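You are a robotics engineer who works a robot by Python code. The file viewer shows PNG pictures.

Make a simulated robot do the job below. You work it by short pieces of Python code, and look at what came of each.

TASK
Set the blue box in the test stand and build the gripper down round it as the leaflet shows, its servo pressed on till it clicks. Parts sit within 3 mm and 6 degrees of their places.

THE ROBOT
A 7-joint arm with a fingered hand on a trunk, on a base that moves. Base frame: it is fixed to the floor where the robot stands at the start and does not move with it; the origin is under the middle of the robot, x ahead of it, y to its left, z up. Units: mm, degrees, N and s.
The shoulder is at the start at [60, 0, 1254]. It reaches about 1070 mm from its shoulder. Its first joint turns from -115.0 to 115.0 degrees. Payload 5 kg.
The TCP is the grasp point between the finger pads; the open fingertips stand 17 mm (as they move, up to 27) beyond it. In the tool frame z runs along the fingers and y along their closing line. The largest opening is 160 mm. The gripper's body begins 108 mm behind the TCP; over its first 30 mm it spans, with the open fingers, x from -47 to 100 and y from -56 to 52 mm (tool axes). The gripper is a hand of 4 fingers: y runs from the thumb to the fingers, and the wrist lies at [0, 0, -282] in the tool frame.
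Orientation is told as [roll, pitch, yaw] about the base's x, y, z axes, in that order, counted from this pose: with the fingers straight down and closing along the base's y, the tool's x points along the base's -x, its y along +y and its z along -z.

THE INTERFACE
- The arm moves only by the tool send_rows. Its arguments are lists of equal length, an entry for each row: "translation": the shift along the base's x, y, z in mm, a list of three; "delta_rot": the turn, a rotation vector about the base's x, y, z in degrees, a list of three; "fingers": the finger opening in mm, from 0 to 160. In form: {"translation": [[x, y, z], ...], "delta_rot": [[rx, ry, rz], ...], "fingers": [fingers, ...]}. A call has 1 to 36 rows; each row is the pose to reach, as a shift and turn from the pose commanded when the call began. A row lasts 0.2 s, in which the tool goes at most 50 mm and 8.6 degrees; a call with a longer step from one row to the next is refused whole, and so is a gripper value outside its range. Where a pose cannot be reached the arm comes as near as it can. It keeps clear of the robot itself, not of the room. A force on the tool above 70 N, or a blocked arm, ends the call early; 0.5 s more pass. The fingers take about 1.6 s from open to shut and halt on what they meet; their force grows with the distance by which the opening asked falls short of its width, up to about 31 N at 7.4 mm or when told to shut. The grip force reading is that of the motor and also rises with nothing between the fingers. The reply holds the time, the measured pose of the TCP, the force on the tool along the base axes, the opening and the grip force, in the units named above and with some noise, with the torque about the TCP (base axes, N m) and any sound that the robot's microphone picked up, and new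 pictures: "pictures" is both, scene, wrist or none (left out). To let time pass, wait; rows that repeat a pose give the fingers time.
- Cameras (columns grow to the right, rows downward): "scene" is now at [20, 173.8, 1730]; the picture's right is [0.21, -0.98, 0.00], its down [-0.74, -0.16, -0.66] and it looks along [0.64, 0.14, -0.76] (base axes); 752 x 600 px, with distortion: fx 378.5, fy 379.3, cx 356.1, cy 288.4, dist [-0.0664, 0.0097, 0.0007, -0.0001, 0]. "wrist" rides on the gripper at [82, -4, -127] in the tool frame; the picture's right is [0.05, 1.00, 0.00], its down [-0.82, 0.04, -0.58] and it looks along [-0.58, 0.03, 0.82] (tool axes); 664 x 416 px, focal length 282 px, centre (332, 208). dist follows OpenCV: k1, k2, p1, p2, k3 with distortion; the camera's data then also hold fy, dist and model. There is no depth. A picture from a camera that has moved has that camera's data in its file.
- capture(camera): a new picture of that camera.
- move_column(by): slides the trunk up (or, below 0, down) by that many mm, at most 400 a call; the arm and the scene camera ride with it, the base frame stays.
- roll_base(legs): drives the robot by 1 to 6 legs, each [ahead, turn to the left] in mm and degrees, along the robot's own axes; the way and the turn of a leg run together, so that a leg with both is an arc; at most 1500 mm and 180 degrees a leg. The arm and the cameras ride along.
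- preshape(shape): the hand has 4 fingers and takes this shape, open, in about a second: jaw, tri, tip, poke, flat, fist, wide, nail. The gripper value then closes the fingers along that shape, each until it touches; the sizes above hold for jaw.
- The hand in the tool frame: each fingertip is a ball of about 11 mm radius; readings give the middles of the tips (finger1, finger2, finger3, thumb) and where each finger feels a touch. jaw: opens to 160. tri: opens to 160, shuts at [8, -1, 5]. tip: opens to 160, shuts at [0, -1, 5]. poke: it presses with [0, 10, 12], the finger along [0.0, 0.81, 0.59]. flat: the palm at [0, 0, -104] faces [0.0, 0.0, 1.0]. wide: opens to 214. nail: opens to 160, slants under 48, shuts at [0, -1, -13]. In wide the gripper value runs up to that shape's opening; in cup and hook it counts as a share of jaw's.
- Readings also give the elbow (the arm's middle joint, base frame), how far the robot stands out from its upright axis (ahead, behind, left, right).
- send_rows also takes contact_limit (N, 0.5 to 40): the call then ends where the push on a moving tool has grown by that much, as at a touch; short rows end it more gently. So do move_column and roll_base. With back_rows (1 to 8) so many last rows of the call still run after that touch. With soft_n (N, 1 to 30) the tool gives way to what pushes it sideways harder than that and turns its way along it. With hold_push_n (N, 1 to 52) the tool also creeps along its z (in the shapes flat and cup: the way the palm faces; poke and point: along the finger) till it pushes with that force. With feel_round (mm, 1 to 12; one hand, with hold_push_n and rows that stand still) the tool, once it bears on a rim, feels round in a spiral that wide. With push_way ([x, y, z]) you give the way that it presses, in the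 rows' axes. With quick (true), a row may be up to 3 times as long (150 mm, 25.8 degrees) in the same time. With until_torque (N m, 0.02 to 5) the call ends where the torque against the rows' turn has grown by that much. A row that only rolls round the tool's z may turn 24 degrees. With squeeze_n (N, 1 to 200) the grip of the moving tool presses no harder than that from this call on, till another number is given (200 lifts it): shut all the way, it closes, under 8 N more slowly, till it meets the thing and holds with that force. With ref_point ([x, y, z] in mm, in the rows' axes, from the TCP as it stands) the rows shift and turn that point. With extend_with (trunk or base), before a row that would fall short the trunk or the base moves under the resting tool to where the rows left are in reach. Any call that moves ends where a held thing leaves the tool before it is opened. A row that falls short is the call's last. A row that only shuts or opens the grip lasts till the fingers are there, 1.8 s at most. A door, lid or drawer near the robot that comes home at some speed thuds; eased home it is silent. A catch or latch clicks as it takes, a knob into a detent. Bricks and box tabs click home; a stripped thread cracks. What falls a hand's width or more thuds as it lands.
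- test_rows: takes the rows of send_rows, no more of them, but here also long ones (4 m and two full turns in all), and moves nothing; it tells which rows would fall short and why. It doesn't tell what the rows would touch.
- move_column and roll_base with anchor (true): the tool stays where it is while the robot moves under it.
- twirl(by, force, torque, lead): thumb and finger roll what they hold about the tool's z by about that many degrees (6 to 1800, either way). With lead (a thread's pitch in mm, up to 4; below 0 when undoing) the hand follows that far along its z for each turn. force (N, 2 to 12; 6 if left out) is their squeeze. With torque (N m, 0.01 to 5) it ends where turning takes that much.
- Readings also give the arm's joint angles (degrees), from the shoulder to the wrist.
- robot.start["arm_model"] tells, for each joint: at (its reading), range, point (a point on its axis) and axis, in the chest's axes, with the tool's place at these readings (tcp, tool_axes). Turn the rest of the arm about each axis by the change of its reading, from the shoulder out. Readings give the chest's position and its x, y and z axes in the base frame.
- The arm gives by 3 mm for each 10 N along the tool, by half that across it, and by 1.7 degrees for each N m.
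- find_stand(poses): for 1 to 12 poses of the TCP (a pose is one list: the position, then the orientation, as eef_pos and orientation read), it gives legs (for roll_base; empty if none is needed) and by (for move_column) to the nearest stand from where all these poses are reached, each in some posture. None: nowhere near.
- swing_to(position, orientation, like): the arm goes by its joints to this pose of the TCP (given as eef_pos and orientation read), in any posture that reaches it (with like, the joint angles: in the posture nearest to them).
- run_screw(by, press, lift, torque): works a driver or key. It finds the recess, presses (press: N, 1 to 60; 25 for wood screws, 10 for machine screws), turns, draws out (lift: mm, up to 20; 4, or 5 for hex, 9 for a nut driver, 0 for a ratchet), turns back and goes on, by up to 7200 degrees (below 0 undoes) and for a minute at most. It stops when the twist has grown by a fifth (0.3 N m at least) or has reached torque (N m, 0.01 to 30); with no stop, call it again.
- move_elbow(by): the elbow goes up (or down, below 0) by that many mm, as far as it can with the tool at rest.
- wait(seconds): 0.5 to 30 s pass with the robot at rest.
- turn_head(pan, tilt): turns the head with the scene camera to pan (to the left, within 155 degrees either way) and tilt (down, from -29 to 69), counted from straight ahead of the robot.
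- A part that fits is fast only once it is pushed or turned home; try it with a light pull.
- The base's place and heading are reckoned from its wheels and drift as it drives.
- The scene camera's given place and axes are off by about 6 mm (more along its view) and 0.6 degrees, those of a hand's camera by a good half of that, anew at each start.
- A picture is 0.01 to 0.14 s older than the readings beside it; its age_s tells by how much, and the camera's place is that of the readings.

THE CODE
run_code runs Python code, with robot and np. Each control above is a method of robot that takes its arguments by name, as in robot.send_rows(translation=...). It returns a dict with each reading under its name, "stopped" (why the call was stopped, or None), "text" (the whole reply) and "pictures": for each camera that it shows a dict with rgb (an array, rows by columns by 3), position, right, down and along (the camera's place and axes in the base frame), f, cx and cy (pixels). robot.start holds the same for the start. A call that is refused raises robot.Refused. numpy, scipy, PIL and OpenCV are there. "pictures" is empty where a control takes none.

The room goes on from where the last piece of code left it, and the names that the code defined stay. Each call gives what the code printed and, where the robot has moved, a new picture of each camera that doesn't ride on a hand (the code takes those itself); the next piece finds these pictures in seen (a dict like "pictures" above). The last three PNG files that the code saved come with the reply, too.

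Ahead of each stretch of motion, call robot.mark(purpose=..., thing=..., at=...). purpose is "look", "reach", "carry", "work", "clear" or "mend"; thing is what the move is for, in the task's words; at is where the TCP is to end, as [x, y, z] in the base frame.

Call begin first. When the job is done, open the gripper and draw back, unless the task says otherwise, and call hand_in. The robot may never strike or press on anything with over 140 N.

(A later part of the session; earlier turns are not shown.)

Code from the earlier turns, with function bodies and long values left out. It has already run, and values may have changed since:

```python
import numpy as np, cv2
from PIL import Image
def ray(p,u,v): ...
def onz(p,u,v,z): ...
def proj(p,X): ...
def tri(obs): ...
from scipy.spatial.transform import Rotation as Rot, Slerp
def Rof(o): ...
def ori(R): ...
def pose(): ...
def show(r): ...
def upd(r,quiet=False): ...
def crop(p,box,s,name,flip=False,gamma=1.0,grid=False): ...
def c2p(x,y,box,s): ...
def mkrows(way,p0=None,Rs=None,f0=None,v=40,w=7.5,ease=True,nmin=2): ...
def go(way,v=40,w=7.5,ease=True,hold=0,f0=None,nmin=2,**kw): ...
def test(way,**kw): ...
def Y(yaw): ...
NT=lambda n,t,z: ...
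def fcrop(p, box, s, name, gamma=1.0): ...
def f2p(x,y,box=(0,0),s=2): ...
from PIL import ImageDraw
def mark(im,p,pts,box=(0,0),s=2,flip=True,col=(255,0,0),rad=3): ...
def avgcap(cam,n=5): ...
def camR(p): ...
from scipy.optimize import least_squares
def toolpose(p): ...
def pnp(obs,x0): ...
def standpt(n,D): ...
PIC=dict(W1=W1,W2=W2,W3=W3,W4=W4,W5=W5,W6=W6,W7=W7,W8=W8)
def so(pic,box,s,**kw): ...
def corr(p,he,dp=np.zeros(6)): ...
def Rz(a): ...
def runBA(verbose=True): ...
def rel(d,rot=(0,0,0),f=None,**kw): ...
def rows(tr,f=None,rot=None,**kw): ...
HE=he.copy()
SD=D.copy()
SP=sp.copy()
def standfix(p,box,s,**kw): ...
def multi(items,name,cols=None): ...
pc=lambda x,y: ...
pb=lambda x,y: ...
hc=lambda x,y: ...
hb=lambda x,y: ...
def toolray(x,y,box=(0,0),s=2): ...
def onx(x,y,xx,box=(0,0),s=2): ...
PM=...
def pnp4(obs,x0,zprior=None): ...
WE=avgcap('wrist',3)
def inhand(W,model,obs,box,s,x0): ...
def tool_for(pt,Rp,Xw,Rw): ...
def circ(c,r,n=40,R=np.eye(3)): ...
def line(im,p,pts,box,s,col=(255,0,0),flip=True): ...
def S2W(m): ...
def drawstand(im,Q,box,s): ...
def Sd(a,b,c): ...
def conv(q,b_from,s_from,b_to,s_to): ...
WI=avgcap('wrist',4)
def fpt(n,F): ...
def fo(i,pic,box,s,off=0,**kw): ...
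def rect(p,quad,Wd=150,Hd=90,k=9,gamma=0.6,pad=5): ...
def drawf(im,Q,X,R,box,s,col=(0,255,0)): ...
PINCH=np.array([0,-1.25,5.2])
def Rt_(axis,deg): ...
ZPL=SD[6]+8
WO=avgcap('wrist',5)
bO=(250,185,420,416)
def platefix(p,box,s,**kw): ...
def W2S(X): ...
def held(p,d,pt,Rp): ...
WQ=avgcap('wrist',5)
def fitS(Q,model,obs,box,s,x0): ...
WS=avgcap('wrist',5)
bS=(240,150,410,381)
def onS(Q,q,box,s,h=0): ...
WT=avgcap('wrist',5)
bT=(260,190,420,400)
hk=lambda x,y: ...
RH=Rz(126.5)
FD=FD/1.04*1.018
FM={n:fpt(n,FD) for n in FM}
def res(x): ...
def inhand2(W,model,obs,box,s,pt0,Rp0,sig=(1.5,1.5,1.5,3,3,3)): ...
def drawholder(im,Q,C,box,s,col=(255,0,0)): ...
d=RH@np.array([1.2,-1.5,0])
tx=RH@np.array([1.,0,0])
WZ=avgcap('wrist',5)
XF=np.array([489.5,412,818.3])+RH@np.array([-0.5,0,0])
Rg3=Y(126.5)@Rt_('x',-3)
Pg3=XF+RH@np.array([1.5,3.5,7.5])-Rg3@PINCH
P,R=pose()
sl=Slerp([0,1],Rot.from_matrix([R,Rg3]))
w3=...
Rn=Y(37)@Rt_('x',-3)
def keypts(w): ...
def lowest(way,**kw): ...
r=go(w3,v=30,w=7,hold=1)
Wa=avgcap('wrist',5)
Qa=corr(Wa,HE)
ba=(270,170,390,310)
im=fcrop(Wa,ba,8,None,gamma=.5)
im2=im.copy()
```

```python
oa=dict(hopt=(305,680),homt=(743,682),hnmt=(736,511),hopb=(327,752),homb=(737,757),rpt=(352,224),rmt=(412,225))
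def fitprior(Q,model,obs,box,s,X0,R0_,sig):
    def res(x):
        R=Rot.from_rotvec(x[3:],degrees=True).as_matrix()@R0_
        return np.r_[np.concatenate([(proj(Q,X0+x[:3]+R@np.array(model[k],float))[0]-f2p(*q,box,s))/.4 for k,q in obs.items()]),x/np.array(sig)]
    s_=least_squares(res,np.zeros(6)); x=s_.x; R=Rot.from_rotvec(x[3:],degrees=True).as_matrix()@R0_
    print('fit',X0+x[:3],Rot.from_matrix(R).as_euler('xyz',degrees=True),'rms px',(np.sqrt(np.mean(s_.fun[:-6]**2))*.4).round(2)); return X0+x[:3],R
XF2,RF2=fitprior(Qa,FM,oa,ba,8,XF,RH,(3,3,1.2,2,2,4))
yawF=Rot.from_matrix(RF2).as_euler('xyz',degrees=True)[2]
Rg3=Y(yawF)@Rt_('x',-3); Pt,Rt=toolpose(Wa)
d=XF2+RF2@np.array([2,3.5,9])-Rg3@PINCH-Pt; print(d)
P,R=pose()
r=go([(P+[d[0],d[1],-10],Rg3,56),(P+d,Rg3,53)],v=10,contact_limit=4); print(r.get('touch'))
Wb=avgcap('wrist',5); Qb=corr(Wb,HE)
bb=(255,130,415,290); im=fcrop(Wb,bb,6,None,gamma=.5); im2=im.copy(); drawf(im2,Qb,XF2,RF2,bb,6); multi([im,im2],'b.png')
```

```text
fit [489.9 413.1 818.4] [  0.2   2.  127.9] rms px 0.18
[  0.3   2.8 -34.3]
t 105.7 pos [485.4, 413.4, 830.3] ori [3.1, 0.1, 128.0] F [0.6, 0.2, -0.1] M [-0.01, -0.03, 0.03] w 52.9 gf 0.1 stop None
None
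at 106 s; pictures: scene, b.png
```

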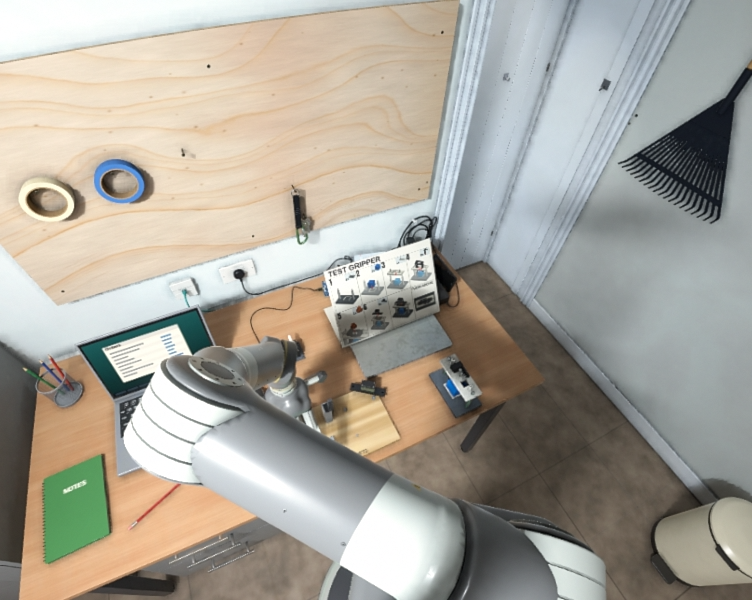

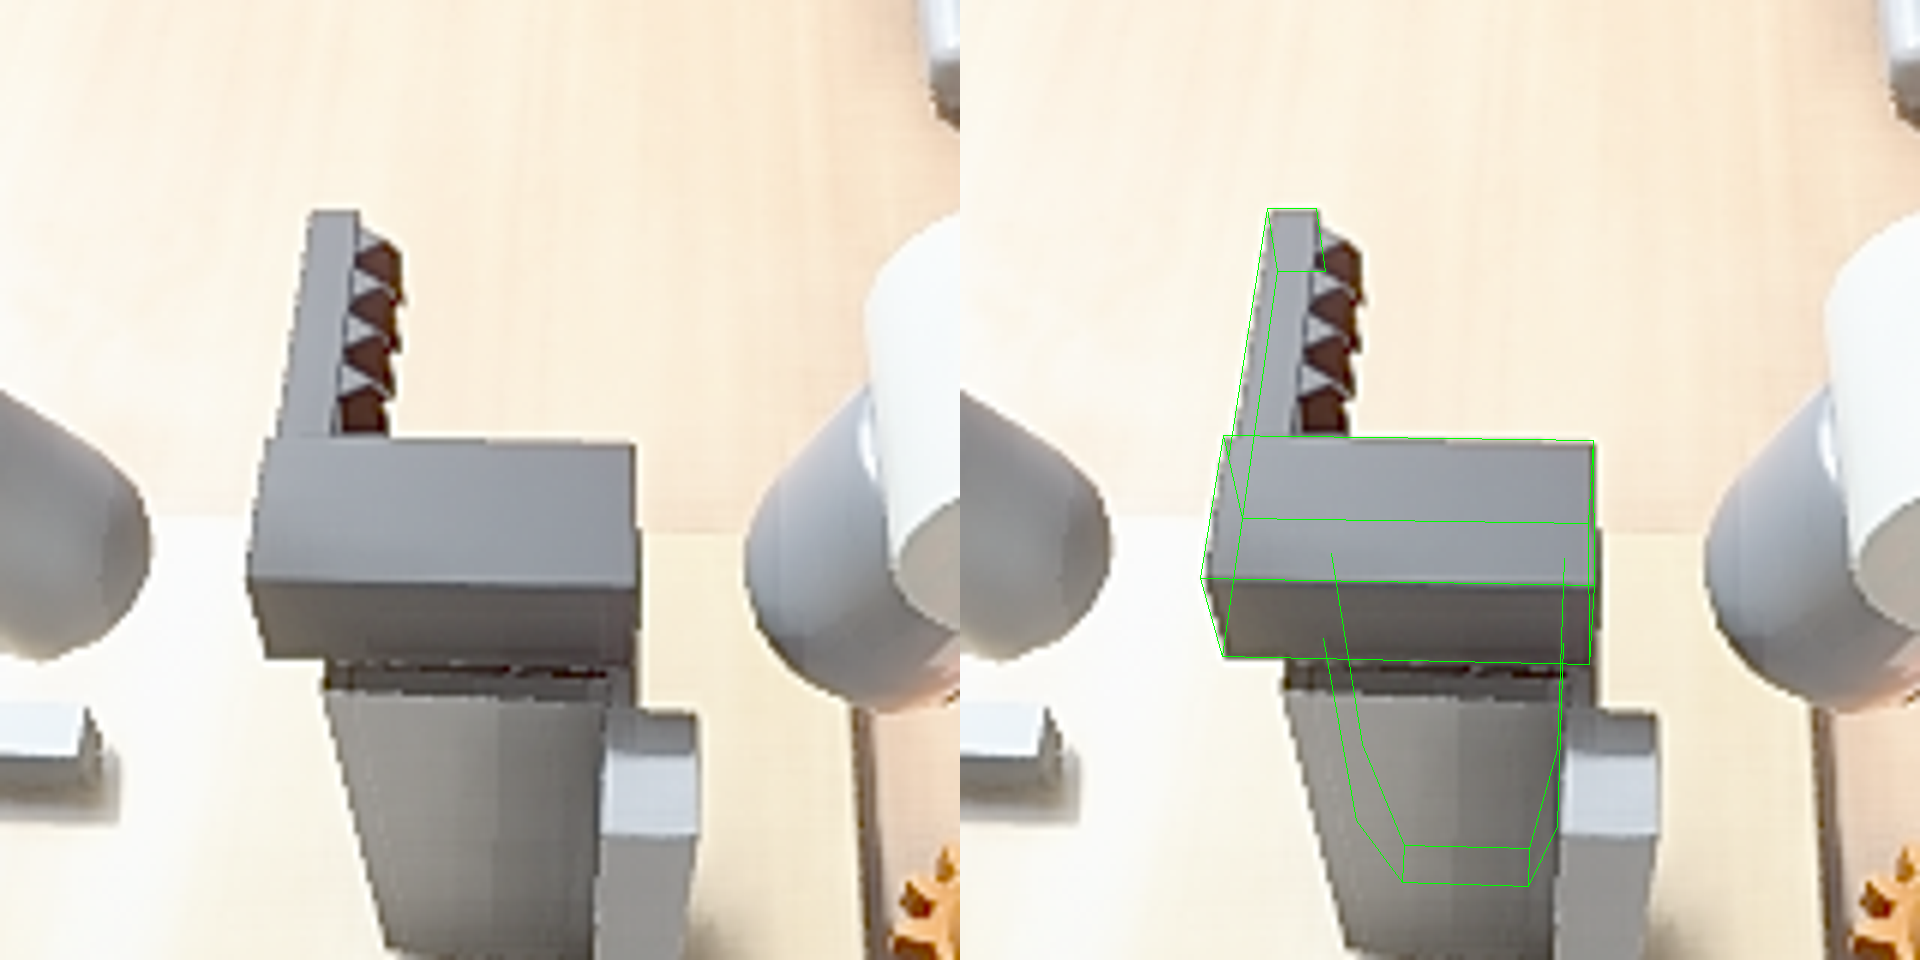

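```python
Pt,Rt=toolpose(Wb); print('pinch in part',RF2.T@(Pt+Rt@PINCH-XF2))
r=rows([[0,0,0]],f=[44],squeeze_n=5)
r=rows([[0,0,0]],f=[0],squeeze_n=5); print(r['fingertips'],r.get('touch'))
Wc=avgcap('wrist',3); i1=fcrop(Wc,bb,6,None,gamma=.5)
robot.mark(purpose='carry',thing='gripper finger',at=[680,-15,846])
if 26<r['gripper_width']<35:
    r=rows([[0,0,z] for z in (3,8,15,24,33,42,51,60,69,77,83)],contact_limit=3.5); print(r['fingertips'],r.get('touch'))
Wd=avgcap('wrist',5); multi([i1,fcrop(Wd,bb,6,None,gamma=.5)],'b.png')
```

```text
pinch in part [1.6 3.2 6.6]
t 106.6 pos [485.2, 413.4, 830.3] ori [3.1, 0.0, 128.0] F [-0.7, -0.1, -1.4] M [-0.03, -0.01, 0.04] w 44.2 gf 0.1 stop None
t 107.9 pos [485.2, 413.4, 830.2] ori [3.1, 0.0, 128.0] F [0.3, -0.5, -0.1] M [0.0, -0.02, -0.01] w 31.3 gf 4.5 stop None
[[30.9, 116.3, -8.3], [0.0, 24.2, 6.3], [-29.8, 114.8, -8.1], [-0.1, -29.2, 3.8]] [None, [0.1, 16.1, 5.8], None, [0.6, -17.9, 3.8]]
t 111.7 pos [483.7, 410.5, 913.2] ori [3.1, 0.1, 128.0] F [0.6, -0.3, -1.0] M [-0.02, 0.03, -0.01] w 31.2 gf 4.7 stop None
[[30.3, 101.2, 2.1], [0.0, 24.2, 6.3], [-31.2, 99.8, 1.9], [-0.1, -29.2, 3.8]] [None, [0.4, 15.6, 6.5], None, [0.4, -17.8, 4.1]]
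at 112 s; pictures: scene, b.png
```

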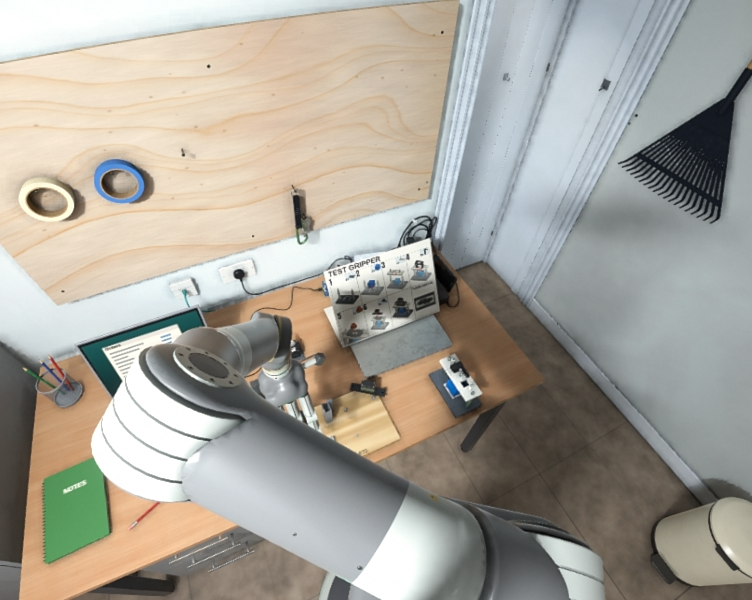

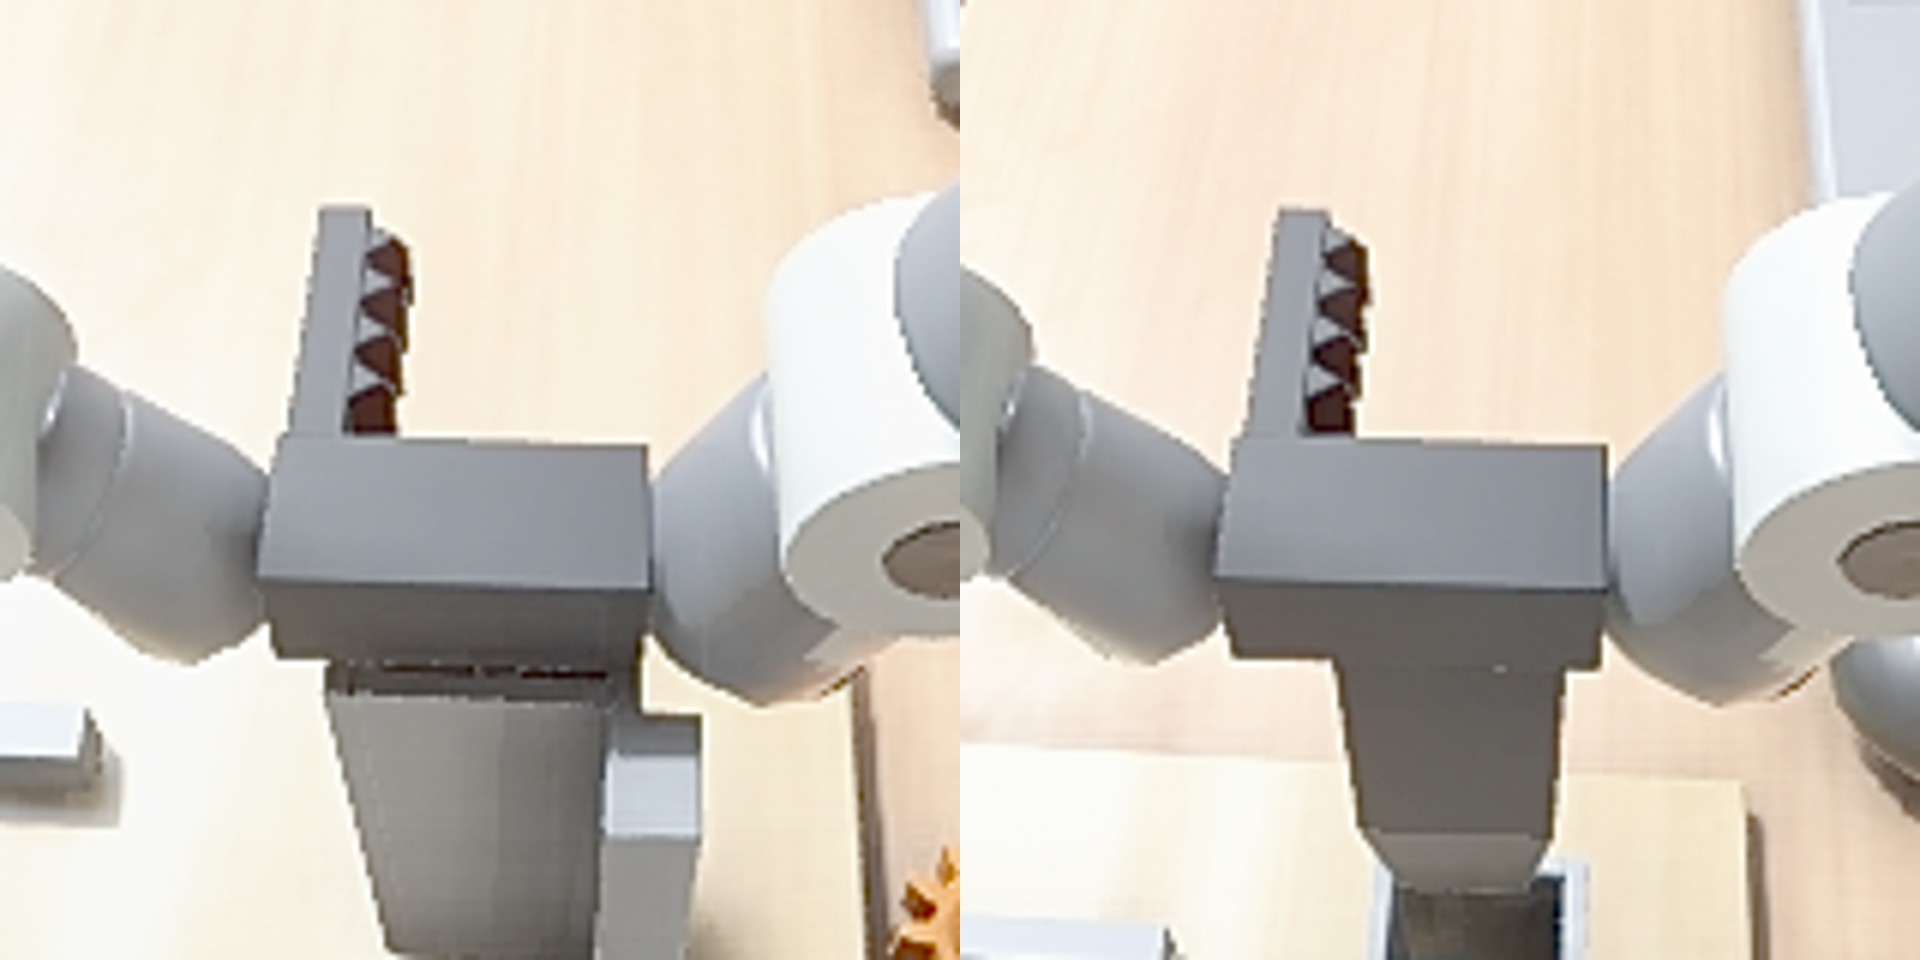

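```python
od_={k:(q[0]-960,q[1]) for k,q in dict(hopt=(1215,576),homt=(1609,589),hnmt=(1608,445),hnpt=(1232,435),hopb=(1234,658),homb=(1600,669),rpt=(1279,208),rmt=(1331,209),sop1=(1357,827),som1=(1553,836),top=(1397,889),tom=(1530,892)).items()}
Pt,Rt=toolpose(Wb); pt0=Rt.T@(XF2-Pt)+[0,-0.6,0]; Rp0=Rt.T@RF2
ptH,RHh=inhand2(Wd,FM,od_,bb,6,pt0,Rp0,sig=(1.2,1.5,1.2,3,3,3)); print('pinch in part',RHh.T@(PINCH-ptH))
Pg,Rg=tool_for(ptH,RHh,S2W([-28.5,0,ZPL+68.4+12]),Rz(SP[3])); print(Pg,ori(Rg))
wn=[([520,340,935],Y(112)@Rt_('x',-3),0),([625,110,955],Y(58)@Rt_('x',-3),0),(Pg+[-8,14,28],Rg,0),(Pg,Rg,0)]
test(wn)
r=go(wn,v=34,w=7); print(r['joint angles'],r['elbow'])
We=avgcap('wrist',5); fcrop(We,(0,0,664,416),2,'a.png',gamma=.9); be=(250,160,420,390); fcrop(We,be,6,'b.png',gamma=.7)
```

```text
in hand change [ 0.5 -0.4 -0.3 -1.2  0.5  0.3] rms px 0.35
pinch in part [2.  4.4 6.3]
[677.4 -13.3 921.5] [ 1.8 -2.4 37.4]
every row is in reach
fingertips at the last pose, as now bent (base frame): [[593.0, 50.0, 923.0], [664.0, 8.0, 918.0], [641.0, 86.0, 926.0], [696.0, -34.0, 918.0]]
t 115.5 pos [676.3, -10.2, 920.7] ori [1.8, -2.2, 37.3] F [-0.3, -0.3, -0.1] M [0.04, 0.0, 0.02] w 29.7 gf 4.8 stop None
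[-38.6, 62.6, -50.2, 113.2, -88.6, -55.3, 7.4] [487.0, 198.4, 1471.1]
at 115 s; pictures: scene, a.png, b.png
```

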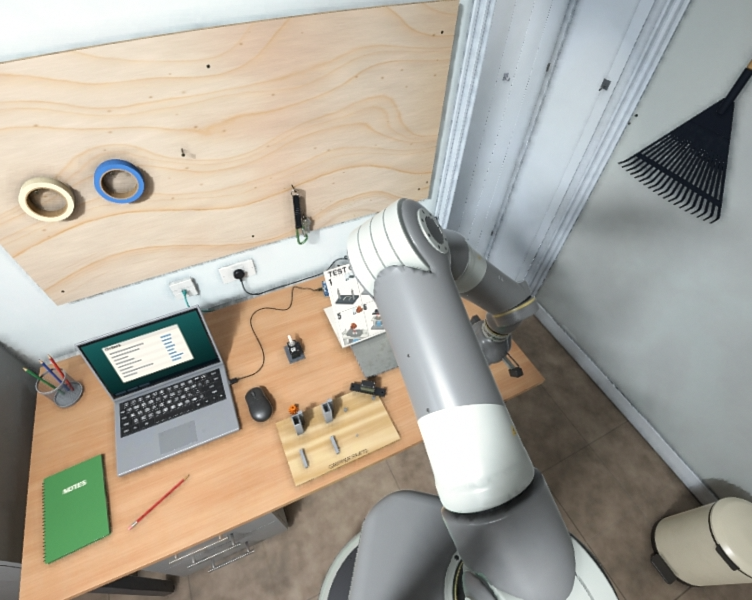

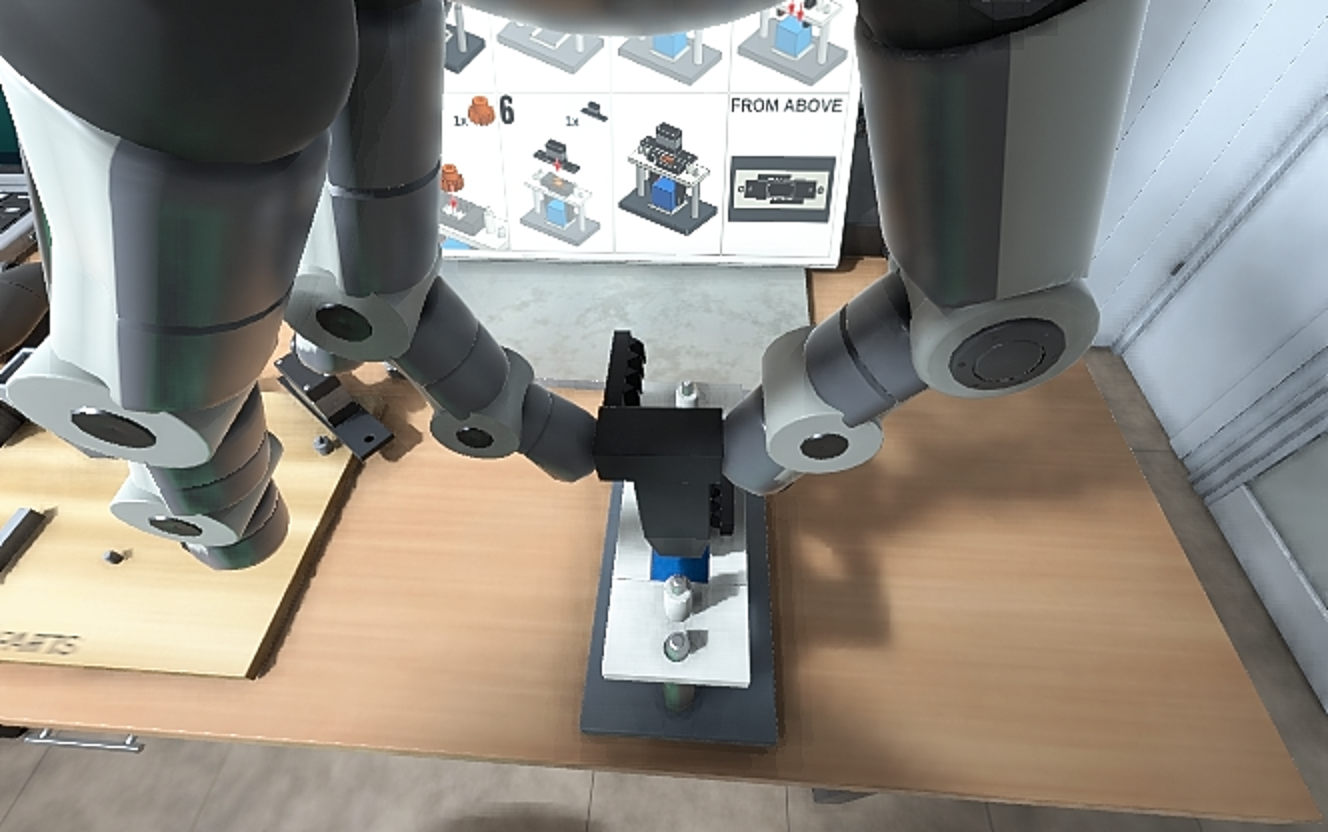

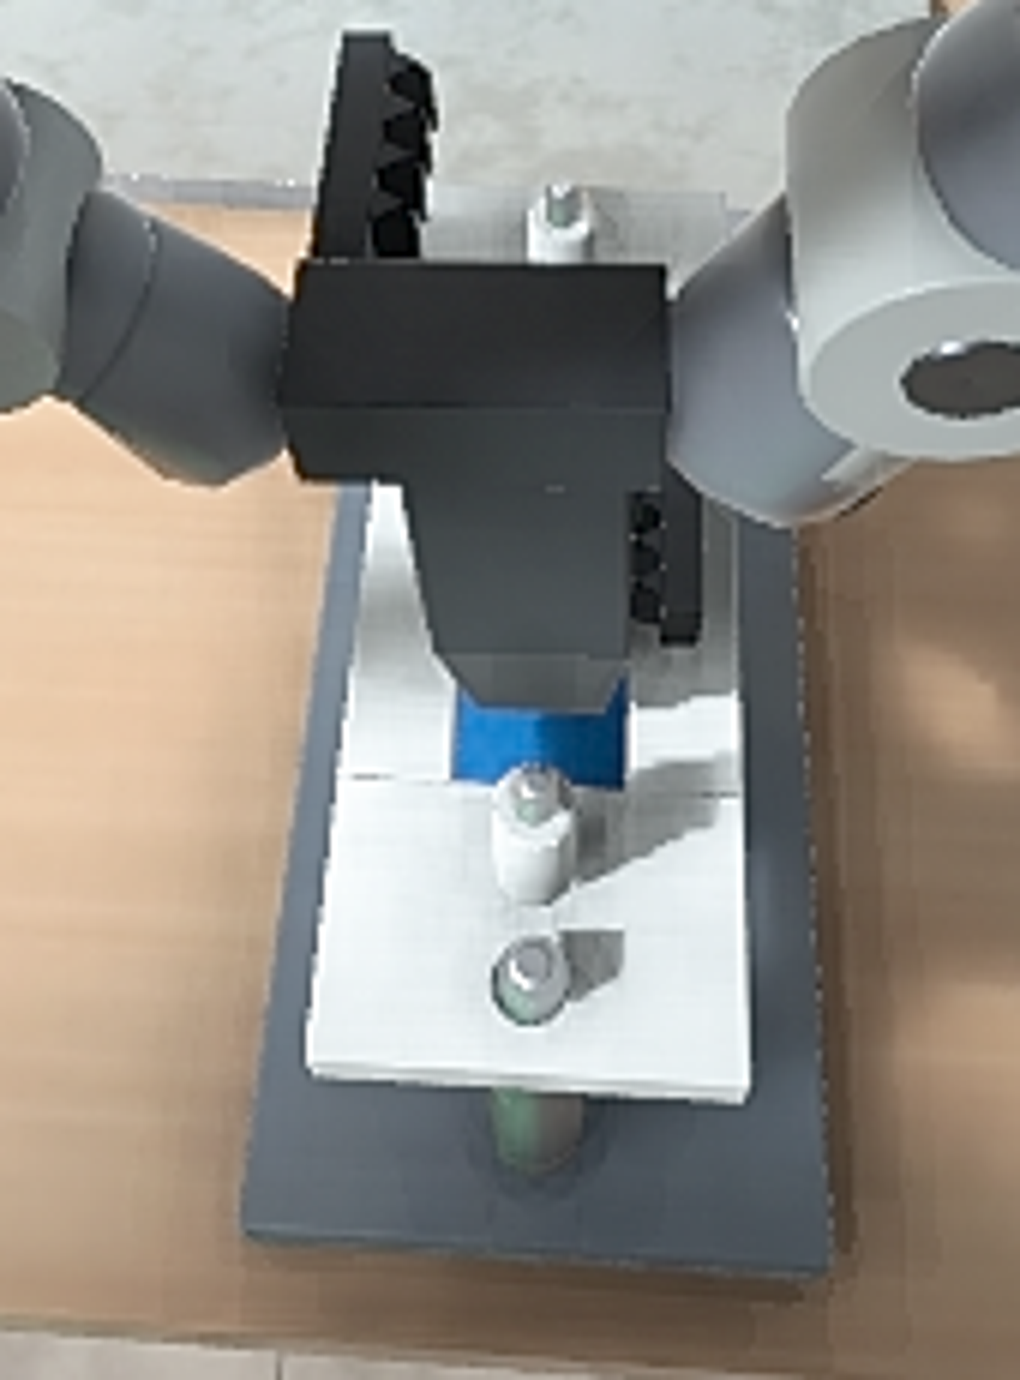

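```python
PIC.update(WI=WI,WO=WO,WT=WT,We=We,WS=WS,WQ=WQ)
PO=[]
def po(pic,box,s,**kw):
    for n,q in kw.items(): PO.append((pic,n,*f2p(*q,box,s)))
po('We',be,6,cNL=(306,1063),cNR=(751,1084),seNL=(338,775),seNR=(740,797),wN_NL=(450,780),wN_NR=(628,790),pinN=(531,785),pinF=(558,187),cFR=(724,192),postN=(531,965),NL=(242,1234),NR=(832,1268))
po('WT',bT,6,wF_NL=(456,485),wF_NR=(648,492),wN_FL=(444,731),wN_FR=(655,740),wN_NL=(433,925),wN_NR=(657,940),seNL=(291,918),seNR=(805,949),cFL=(371,110),cFR=(755,118),seFL=(353,337),pinC=(552,560),pinN=(539,1013),pinF=(559,143),postN=(541,1216),FL=(309,334),FR=(815,351))
po('WO',bO,6,wF_NL=(420,647),wF_NR=(594,651),wN_FL=(402,880),wN_FR=(592,887),wN_NL=(386,1056),wN_NR=(589,1066),seNL=(259,1051),seNR=(713,1081),seFL=(329,505),seFR=(707,515),pinC=(494,725),pinN=(458,1154),postN=(466,1322),FL=(314,457),FR=(786,477))
po('WS',bS,6,wF_NL=(392,586),wF_NR=(624,595),wN_FL=(356,885),wN_FR=(619,898),wN_NL=(324,1131),wN_NR=(617,1150),seNL=(144,1123),seNR=(804,1160),cFL=(319,155),cFR=(780,162),pinC=(487,657),pinN=(405,1237),pinF=(515,150))
po('WI',(230,90),4,cNL=(130,941),cNR=(621,968),cFL=(278,131),cFR=(576,138),wF_FL=(346,270),wF_FR=(491,274),wF_NL=(336,364),wF_NR=(490,368),wN_FL=(315,521),wN_FR=(488,527),wN_NL=(299,654),wN_NR=(486,662),seNL=(182,649),seNR=(606,667),pinC=(404,371),pinN=(376,627),pinF=(421,79),postN=(379,826),NL=(114,1097),NR=(676,1128))
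def platept(n,G):
    L,Wd,wi,wo,ww,pd,ph,ch=G
    sg={'N':-1,'F':1,'L':1,'R':-1}
    if n[0]=='c': return (sg[n[1]]*L,sg[n[2]]*Wd,0)
    if n[:2]=='se': return (sg[n[2]]*wo,sg[n[3]]*Wd,0)
    if n[0]=='w': return (sg[n[1]]*(wo if n[1]==n[3] else wi),sg[n[4]]*ww,0)
    if n=='pinC': return (0,0,ch)
    if n[:3]=='pin': return (sg[n[3]]*pd,0,ph)
names=sorted(set(o[0] for o in PO))
def res(x):
    G=x[:8]; zp=x[8]; dp=x[9:].reshape(-1,9); o=[]
    Q={n:corr(PIC[n],HE,dp[i,:6]) for i,n in enumerate(names)}
    for pn,n,u,v in PO:
        q=dp[names.index(pn),6:]
        if n=='postN': X=standpt('pN',SD)
        elif n in('NL','NR','FL','FR'): X=standpt(n,SD)
        else: X=Rz(q[2])@np.array(platept(n,G))+[q[0],q[1],zp]
        o.append((proj(Q[pn],S2W(X))[0]-[u,v])/.35)
    return np.concatenate(o+[(dp/np.array([2,2,1.5,.15,.15,.3,.6,.6,.5])).ravel(),[(zp-78.2)/.4]])
s_=least_squares(res,np.r_[69,26,14.5,34.5,11.5,44.3,27,14,78.3,np.zeros(9*len(names))]); PG=s_.x[:8]
print(s_.x[:9].round(2).tolist(),np.sqrt(np.mean(s_.fun**2))); DP={n:d for n,d in zip(names,s_.x[9:].reshape(-1,9))}
for n in names: print(n,DP[n].round(2).tolist())
for n in PM:
    if n[:4] not in('post','hole'): PM[n]=platept(n,PG)
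ZPL=s_.x[8]
oe=dict(hopt=(278,405),homt=(670,411),hnmt=(665,266),hnpt=(300,259),hopb=(297,478),rpt=(344,31),rmt=(391,31),sop1=(436,650),som1=(625,657),top=(475,707),tom=(605,713))
ptH,RHh=inhand2(We,FM,oe,be,6,ptH,RHh,sig=(.7,.7,.7,2,2,2))
X,R=held(We,DP['We'][:6],ptH,RHh); print('tip',W2S(X+R@np.array([FD[13],0,-FD[11]]))-[0,0,ZPL])
```

```text
[68.89, 26.36, 14.32, 34.03, 11.56, 44.79, 28.44, 15.49, 78.63] 0.8076161692894189
WI [-1.0, -1.44, -0.73, -0.17, 0.14, 0.12, 0.08, 0.16, -0.22]
WO [0.02, -1.46, 1.41, 0.1, -0.01, 0.25, -0.19, 0.33, 0.09]
WS [-1.25, -1.5, 0.15, 0.07, -0.11, 0.04, 0.17, 0.04, -0.1]
WT [-0.35, -1.74, 0.82, 0.18, -0.13, 0.17, 0.28, 0.22, -0.07]
We [-0.78, -3.11, 1.05, 0.15, -0.07, -0.19, 1.15, 0.25, -0.13]
in hand change [ 0.1  0.5  0.3  1.2 -0.3 -0. ] rms px 0.45
held in stand frame [-28.3   1.6  79.9] [-1.  -0.3 -0.1]
tip [-22.4   0.3  11.5]
at 115 s; pictures: none, as the robot has not moved
```

```python
def stage(T,dz,step=5,gain=1.0,**kw):
    P,_=pose(); e=(T[:2]-P[:2])*gain
    n=max(2,int(np.ceil(dz/step))); zs=np.linspace(0,dz,n+1)[1:]
    r=rows([[e[0],e[1],-z] for z in zs],**kw); P,_=pose(); print('   off (stand)',(Rz(-SP[3])@(P-T)).round(1)); return r
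P,_=pose(); T=P+Sd(-0.4,-1.3,-79.9)
r=stage(T,16,gain=0.3,contact_limit=3)
if not r['stopped']: r=stage(T,27,gain=0.7,contact_limit=3)
Wf=avgcap('wrist',5); fcrop(Wf,be,6,'b.png',gamma=.7)
```

```text
t 116.6 pos [678.8, -11.9, 905.9] ori [1.9, -2.4, 37.5] F [0.4, -0.8, -0.2] M [-0.01, 0.01, 0.01] w 29.7 gf 4.7 stop None
   off (stand) [ 1.4 -1.6 65.1]
t 118.2 pos [677.5, -11.6, 879.2] ori [1.7, -2.3, 37.4] F [-0.2, 1.3, 1.4] M [-0.02, 0.05, 0.04] w 29.6 gf 5.0 stop None
   off (stand) [ 0.5 -0.5 38.4]
at 118 s; pictures: scene, b.png
```

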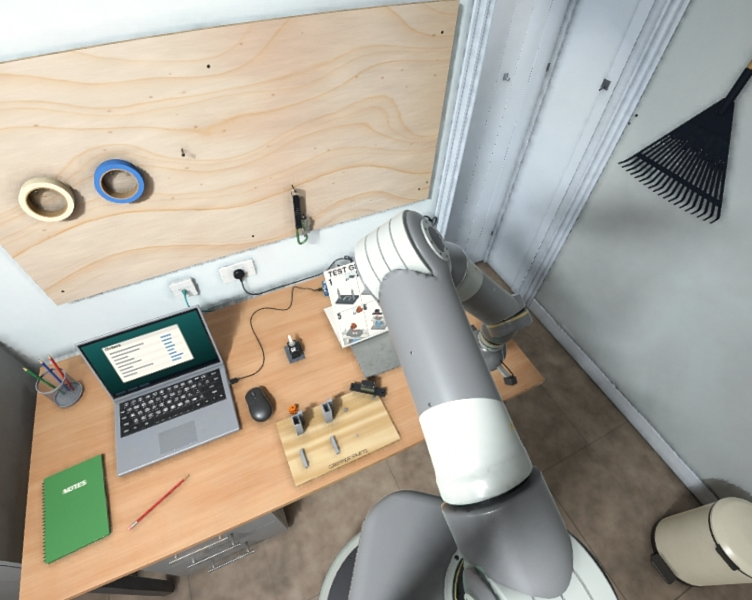

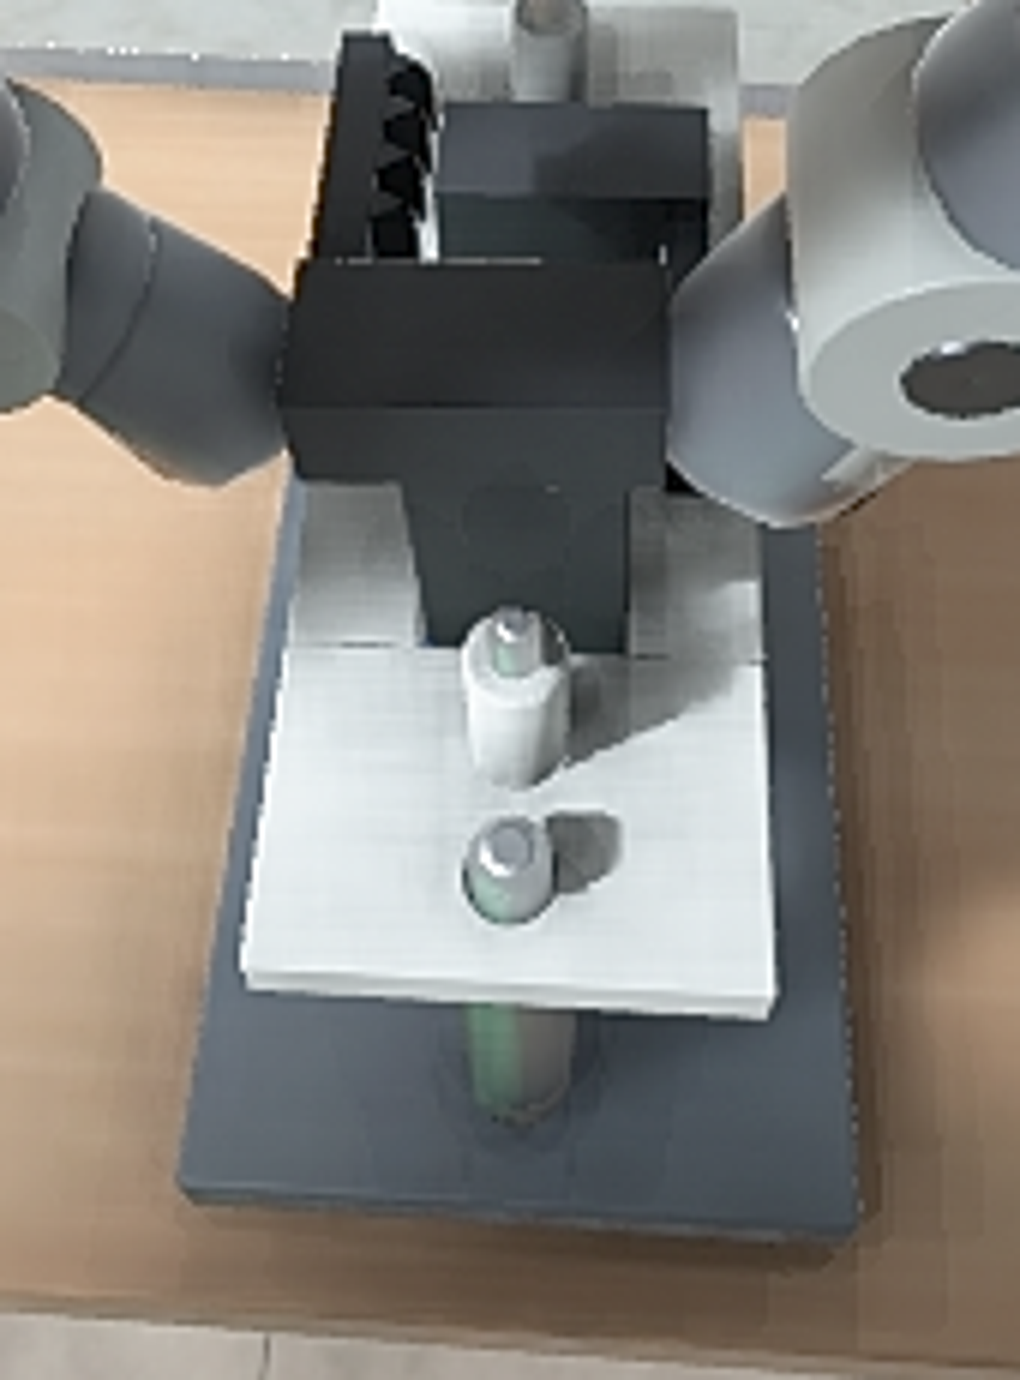

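```python
r=stage(T,22,step=4.5,gain=0.8,contact_limit=3.5)
if not r['stopped']: r=stage(T,19,step=2.8,gain=0.5,contact_limit=3.5)
print(r.get('touch'))
Wg=avgcap('wrist',5); bg=(245,120,415,350); fcrop(Wg,bg,6,'b.png',gamma=.7)
```

```text
t 119.6 pos [676.6, -10.8, 858.6] ori [1.8, -2.3, 37.5] F [0.6, -0.7, -0.2] M [-0.02, 0.02, -0.02] w 29.8 gf 5.3 stop None
   off (stand) [ 0.3  0.6 17.8]
t 121.1 pos [676.9, -13.4, 848.7] ori [1.6, -2.3, 37.4] F [0.2, 0.6, 1.0] M [-0.02, -0.01, -0.02] w 29.8 gf 5.4 stop stopped in row 5: the force on the tool changed by as much as was asked; the commanded pose now lies on the row's line, as far along as the tool got
   off (stand) [-1.  -1.6  7.9]
[None, [0.0, 16.3, 7.1], None, [0.0, -20.6, 6.9]]
at 121 s; pictures: scene, b.png
```

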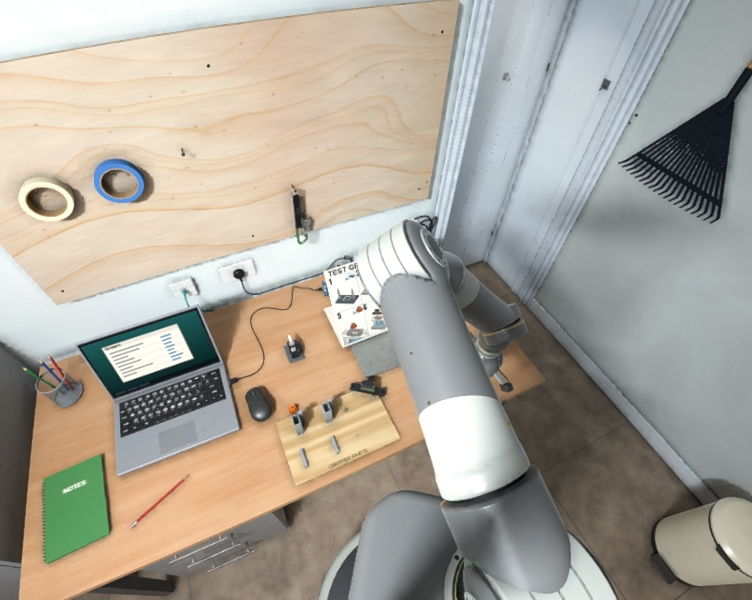

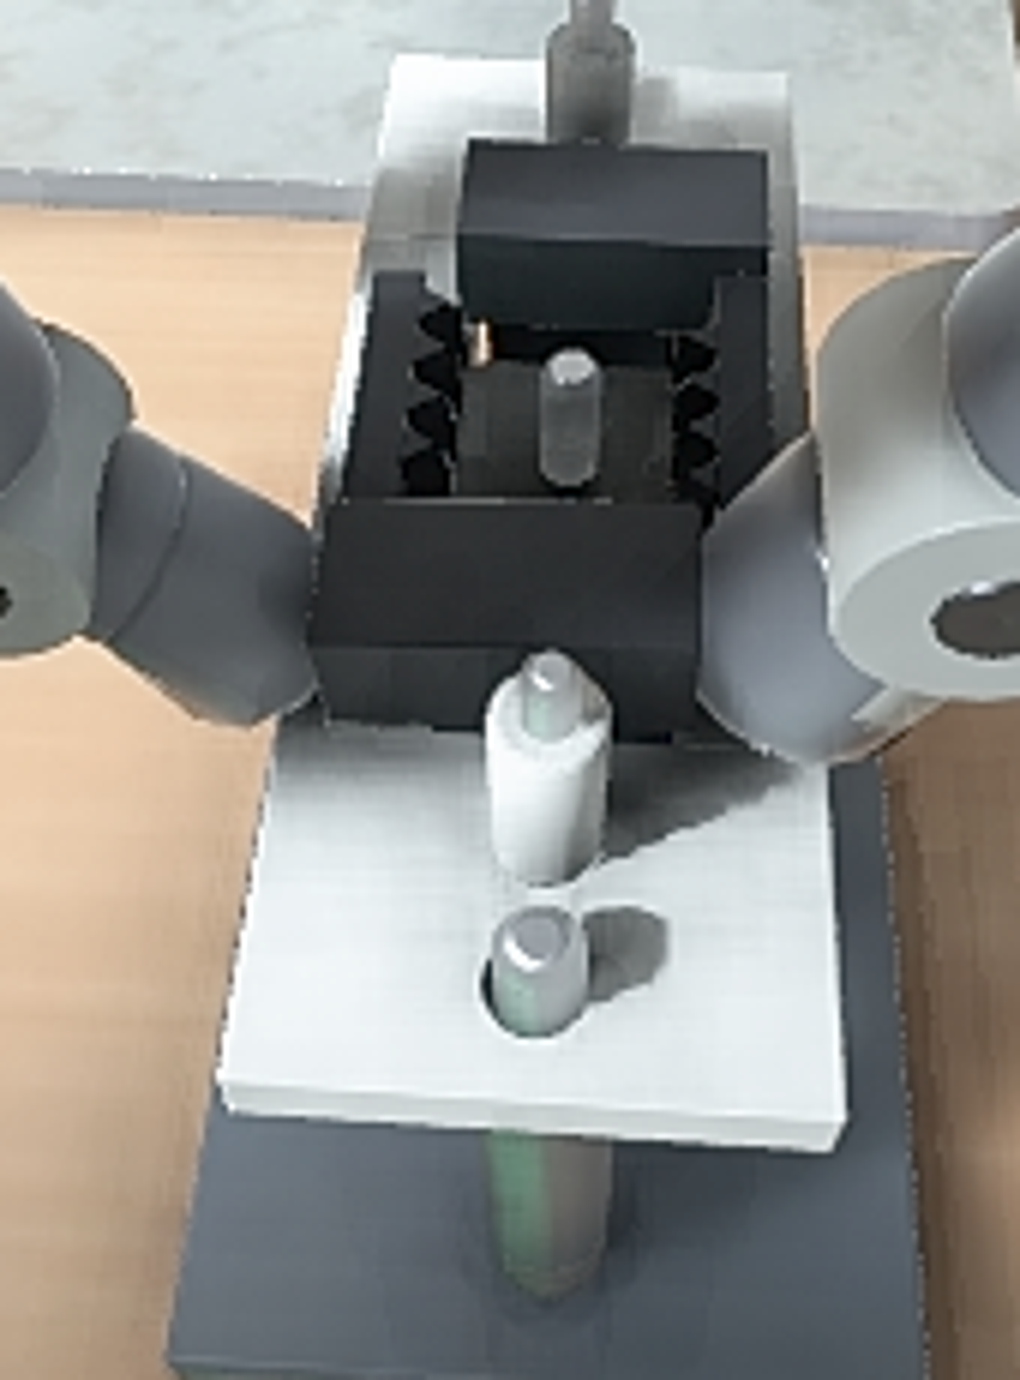

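```python
robot.mark(purpose='clear',thing='gripper finger',at=[705,15,892])
r=rows([[0,0,0.8],[0,0,1],[0,0,8],[0,0,22],Sd(10,3,36),Sd(26,8,42),Sd(34,10,43)],f=[40,48,52,52,52,52,52],squeeze_n=200)
Wh=avgcap('wrist',6); bh=(275,205,420,400); fcrop(Wh,bh,7,'b.png',gamma=.55)
```

```text
t 123.8 pos [698.0, 17.9, 890.4] ori [1.8, -2.3, 37.4] F [0.0, 0.0, -0.3] M [0.05, -0.02, -0.03] w 51.7 gf 0.1 stop None
at 124 s; pictures: scene, b.png
```

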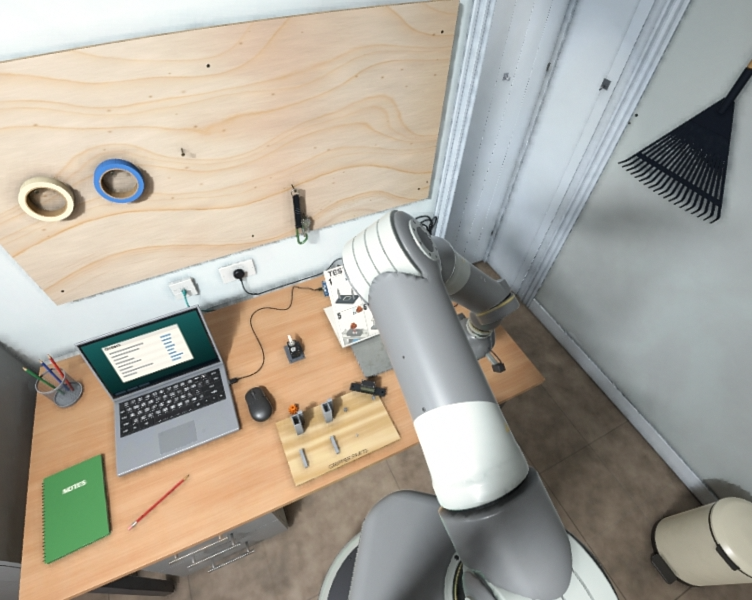

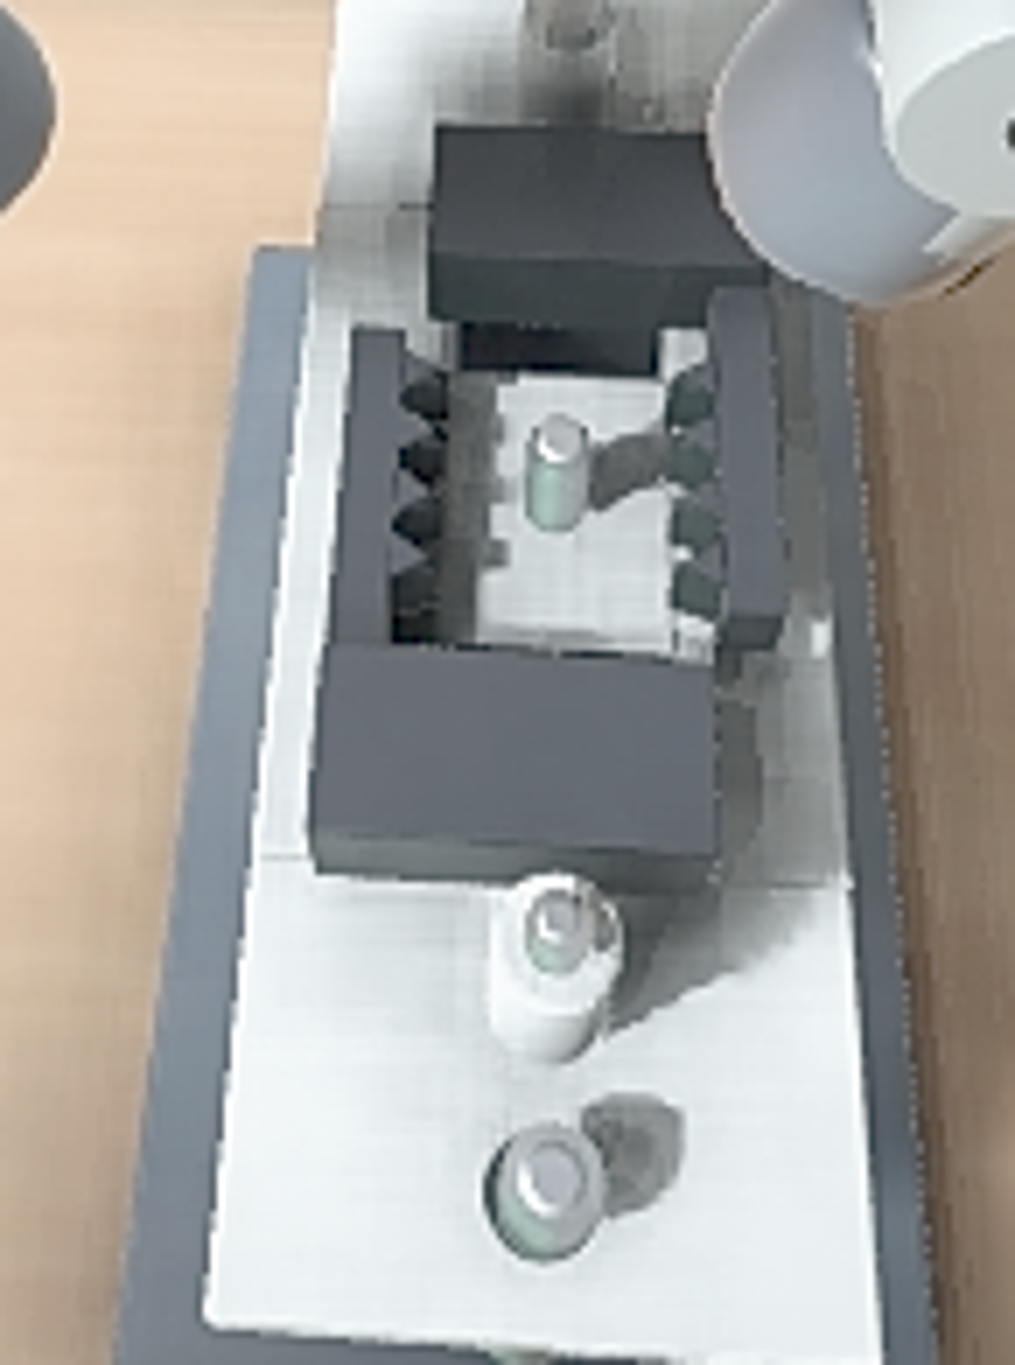

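```python
Qh,dh=platefix(Wh,bh,7,seNL=(251,855),seNR=(852,888),seFL=(320,203),cNL=(202,1308),pinC=(559,437),pinN=(555,915))
def ortho(Q,C,Rm,half,k,gamma=.6,grid=5):
    n=int(2*half*k); g=(np.arange(n)+.5)/k-half
    A,B_=np.meshgrid(-g,-g,indexing='ij')   # rows: -x ; cols: -y
    X=np.array(C)+np.stack([A.ravel(),B_.ravel(),0*A.ravel()],1)@Rm.T
    Xc=(X-Q['position'])@camR(Q); u=(Xc[:,0]/Xc[:,2]*Q['f']+Q['cx']).reshape(n,n).astype(np.float32); v=(Xc[:,1]/Xc[:,2]*Q['f']+Q['cy']).reshape(n,n).astype(np.float32)
    a=(255*(Q['rgb']/255.)**gamma).astype(np.uint8)
    im=Image.fromarray(cv2.remap(a,u,v,cv2.INTER_CUBIC)); d=ImageDraw.Draw(im)
    for t in np.arange(-(half//grid)*grid,half+.1,grid):
        c=(half-t)*k; d.line([(0,c),(12,c)],fill=(255,0,0)); d.text((14,c-5),'%g'%t,fill=(255,0,0)); d.line([(c,0),(c,12)],fill=(255,0,0)); d.text((c-5,14),'%g'%t,fill=(255,0,0))
    c=half*k; d.line([(c-8,c),(c+8,c)],fill=(255,0,0)); d.line([(c,c-8),(c,c+8)],fill=(255,0,0))
    return im
ortho(Qh,S2W([0,0,ZPL+9.6]),Rz(SP[3]),40,14,gamma=.5).save('a.png')
print('near',{k:onS(Qh,q,bh,7,13.2).round(1).tolist()[:2] for k,q in dict(hopt=(306,830),homt=(718,856),hnpt=(328,642),hnmt=(714,662)).items()},onS(Qh,(352,328),bh,7,9.6))
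print('far',{k:onS(Qh,q,bh,7,13.2).round(1).tolist()[:2] for k,q in dict(homt=(434,125),hnmt=(427,254),hnpt=(768,265)).items()},onS(Qh,(783,614),bh,7,9.6))
multi([fcrop(Wa,(390,272,445,327),14,None,gamma=1),fcrop(WE,(520,165,590,225),12,None,gamma=1)],'b.png')
```

```text
dp [-0.35, -1.43, -0.17, 0.09, -0.05, 0.42] res [-0.2, 0.9, 0.6, 0.3, -0.0, -0.0, -0.2, -0.6, -0.1, 0.0, -0.1, -0.4]
near {'hopt': [-35.6, 20.5], 'homt': [-35.7, -13.7], 'hnpt': [-19.6, 20.0], 'hnmt': [-19.5, -13.9]} [13.6 20.7  9.6]
far {'homt': [36.0, 13.7], 'hnmt': [20.3, 13.5], 'hnpt': [20.7, -20.4]} [-13.5 -20.6   9.6]
at 124 s; pictures: a.png, b.png
```

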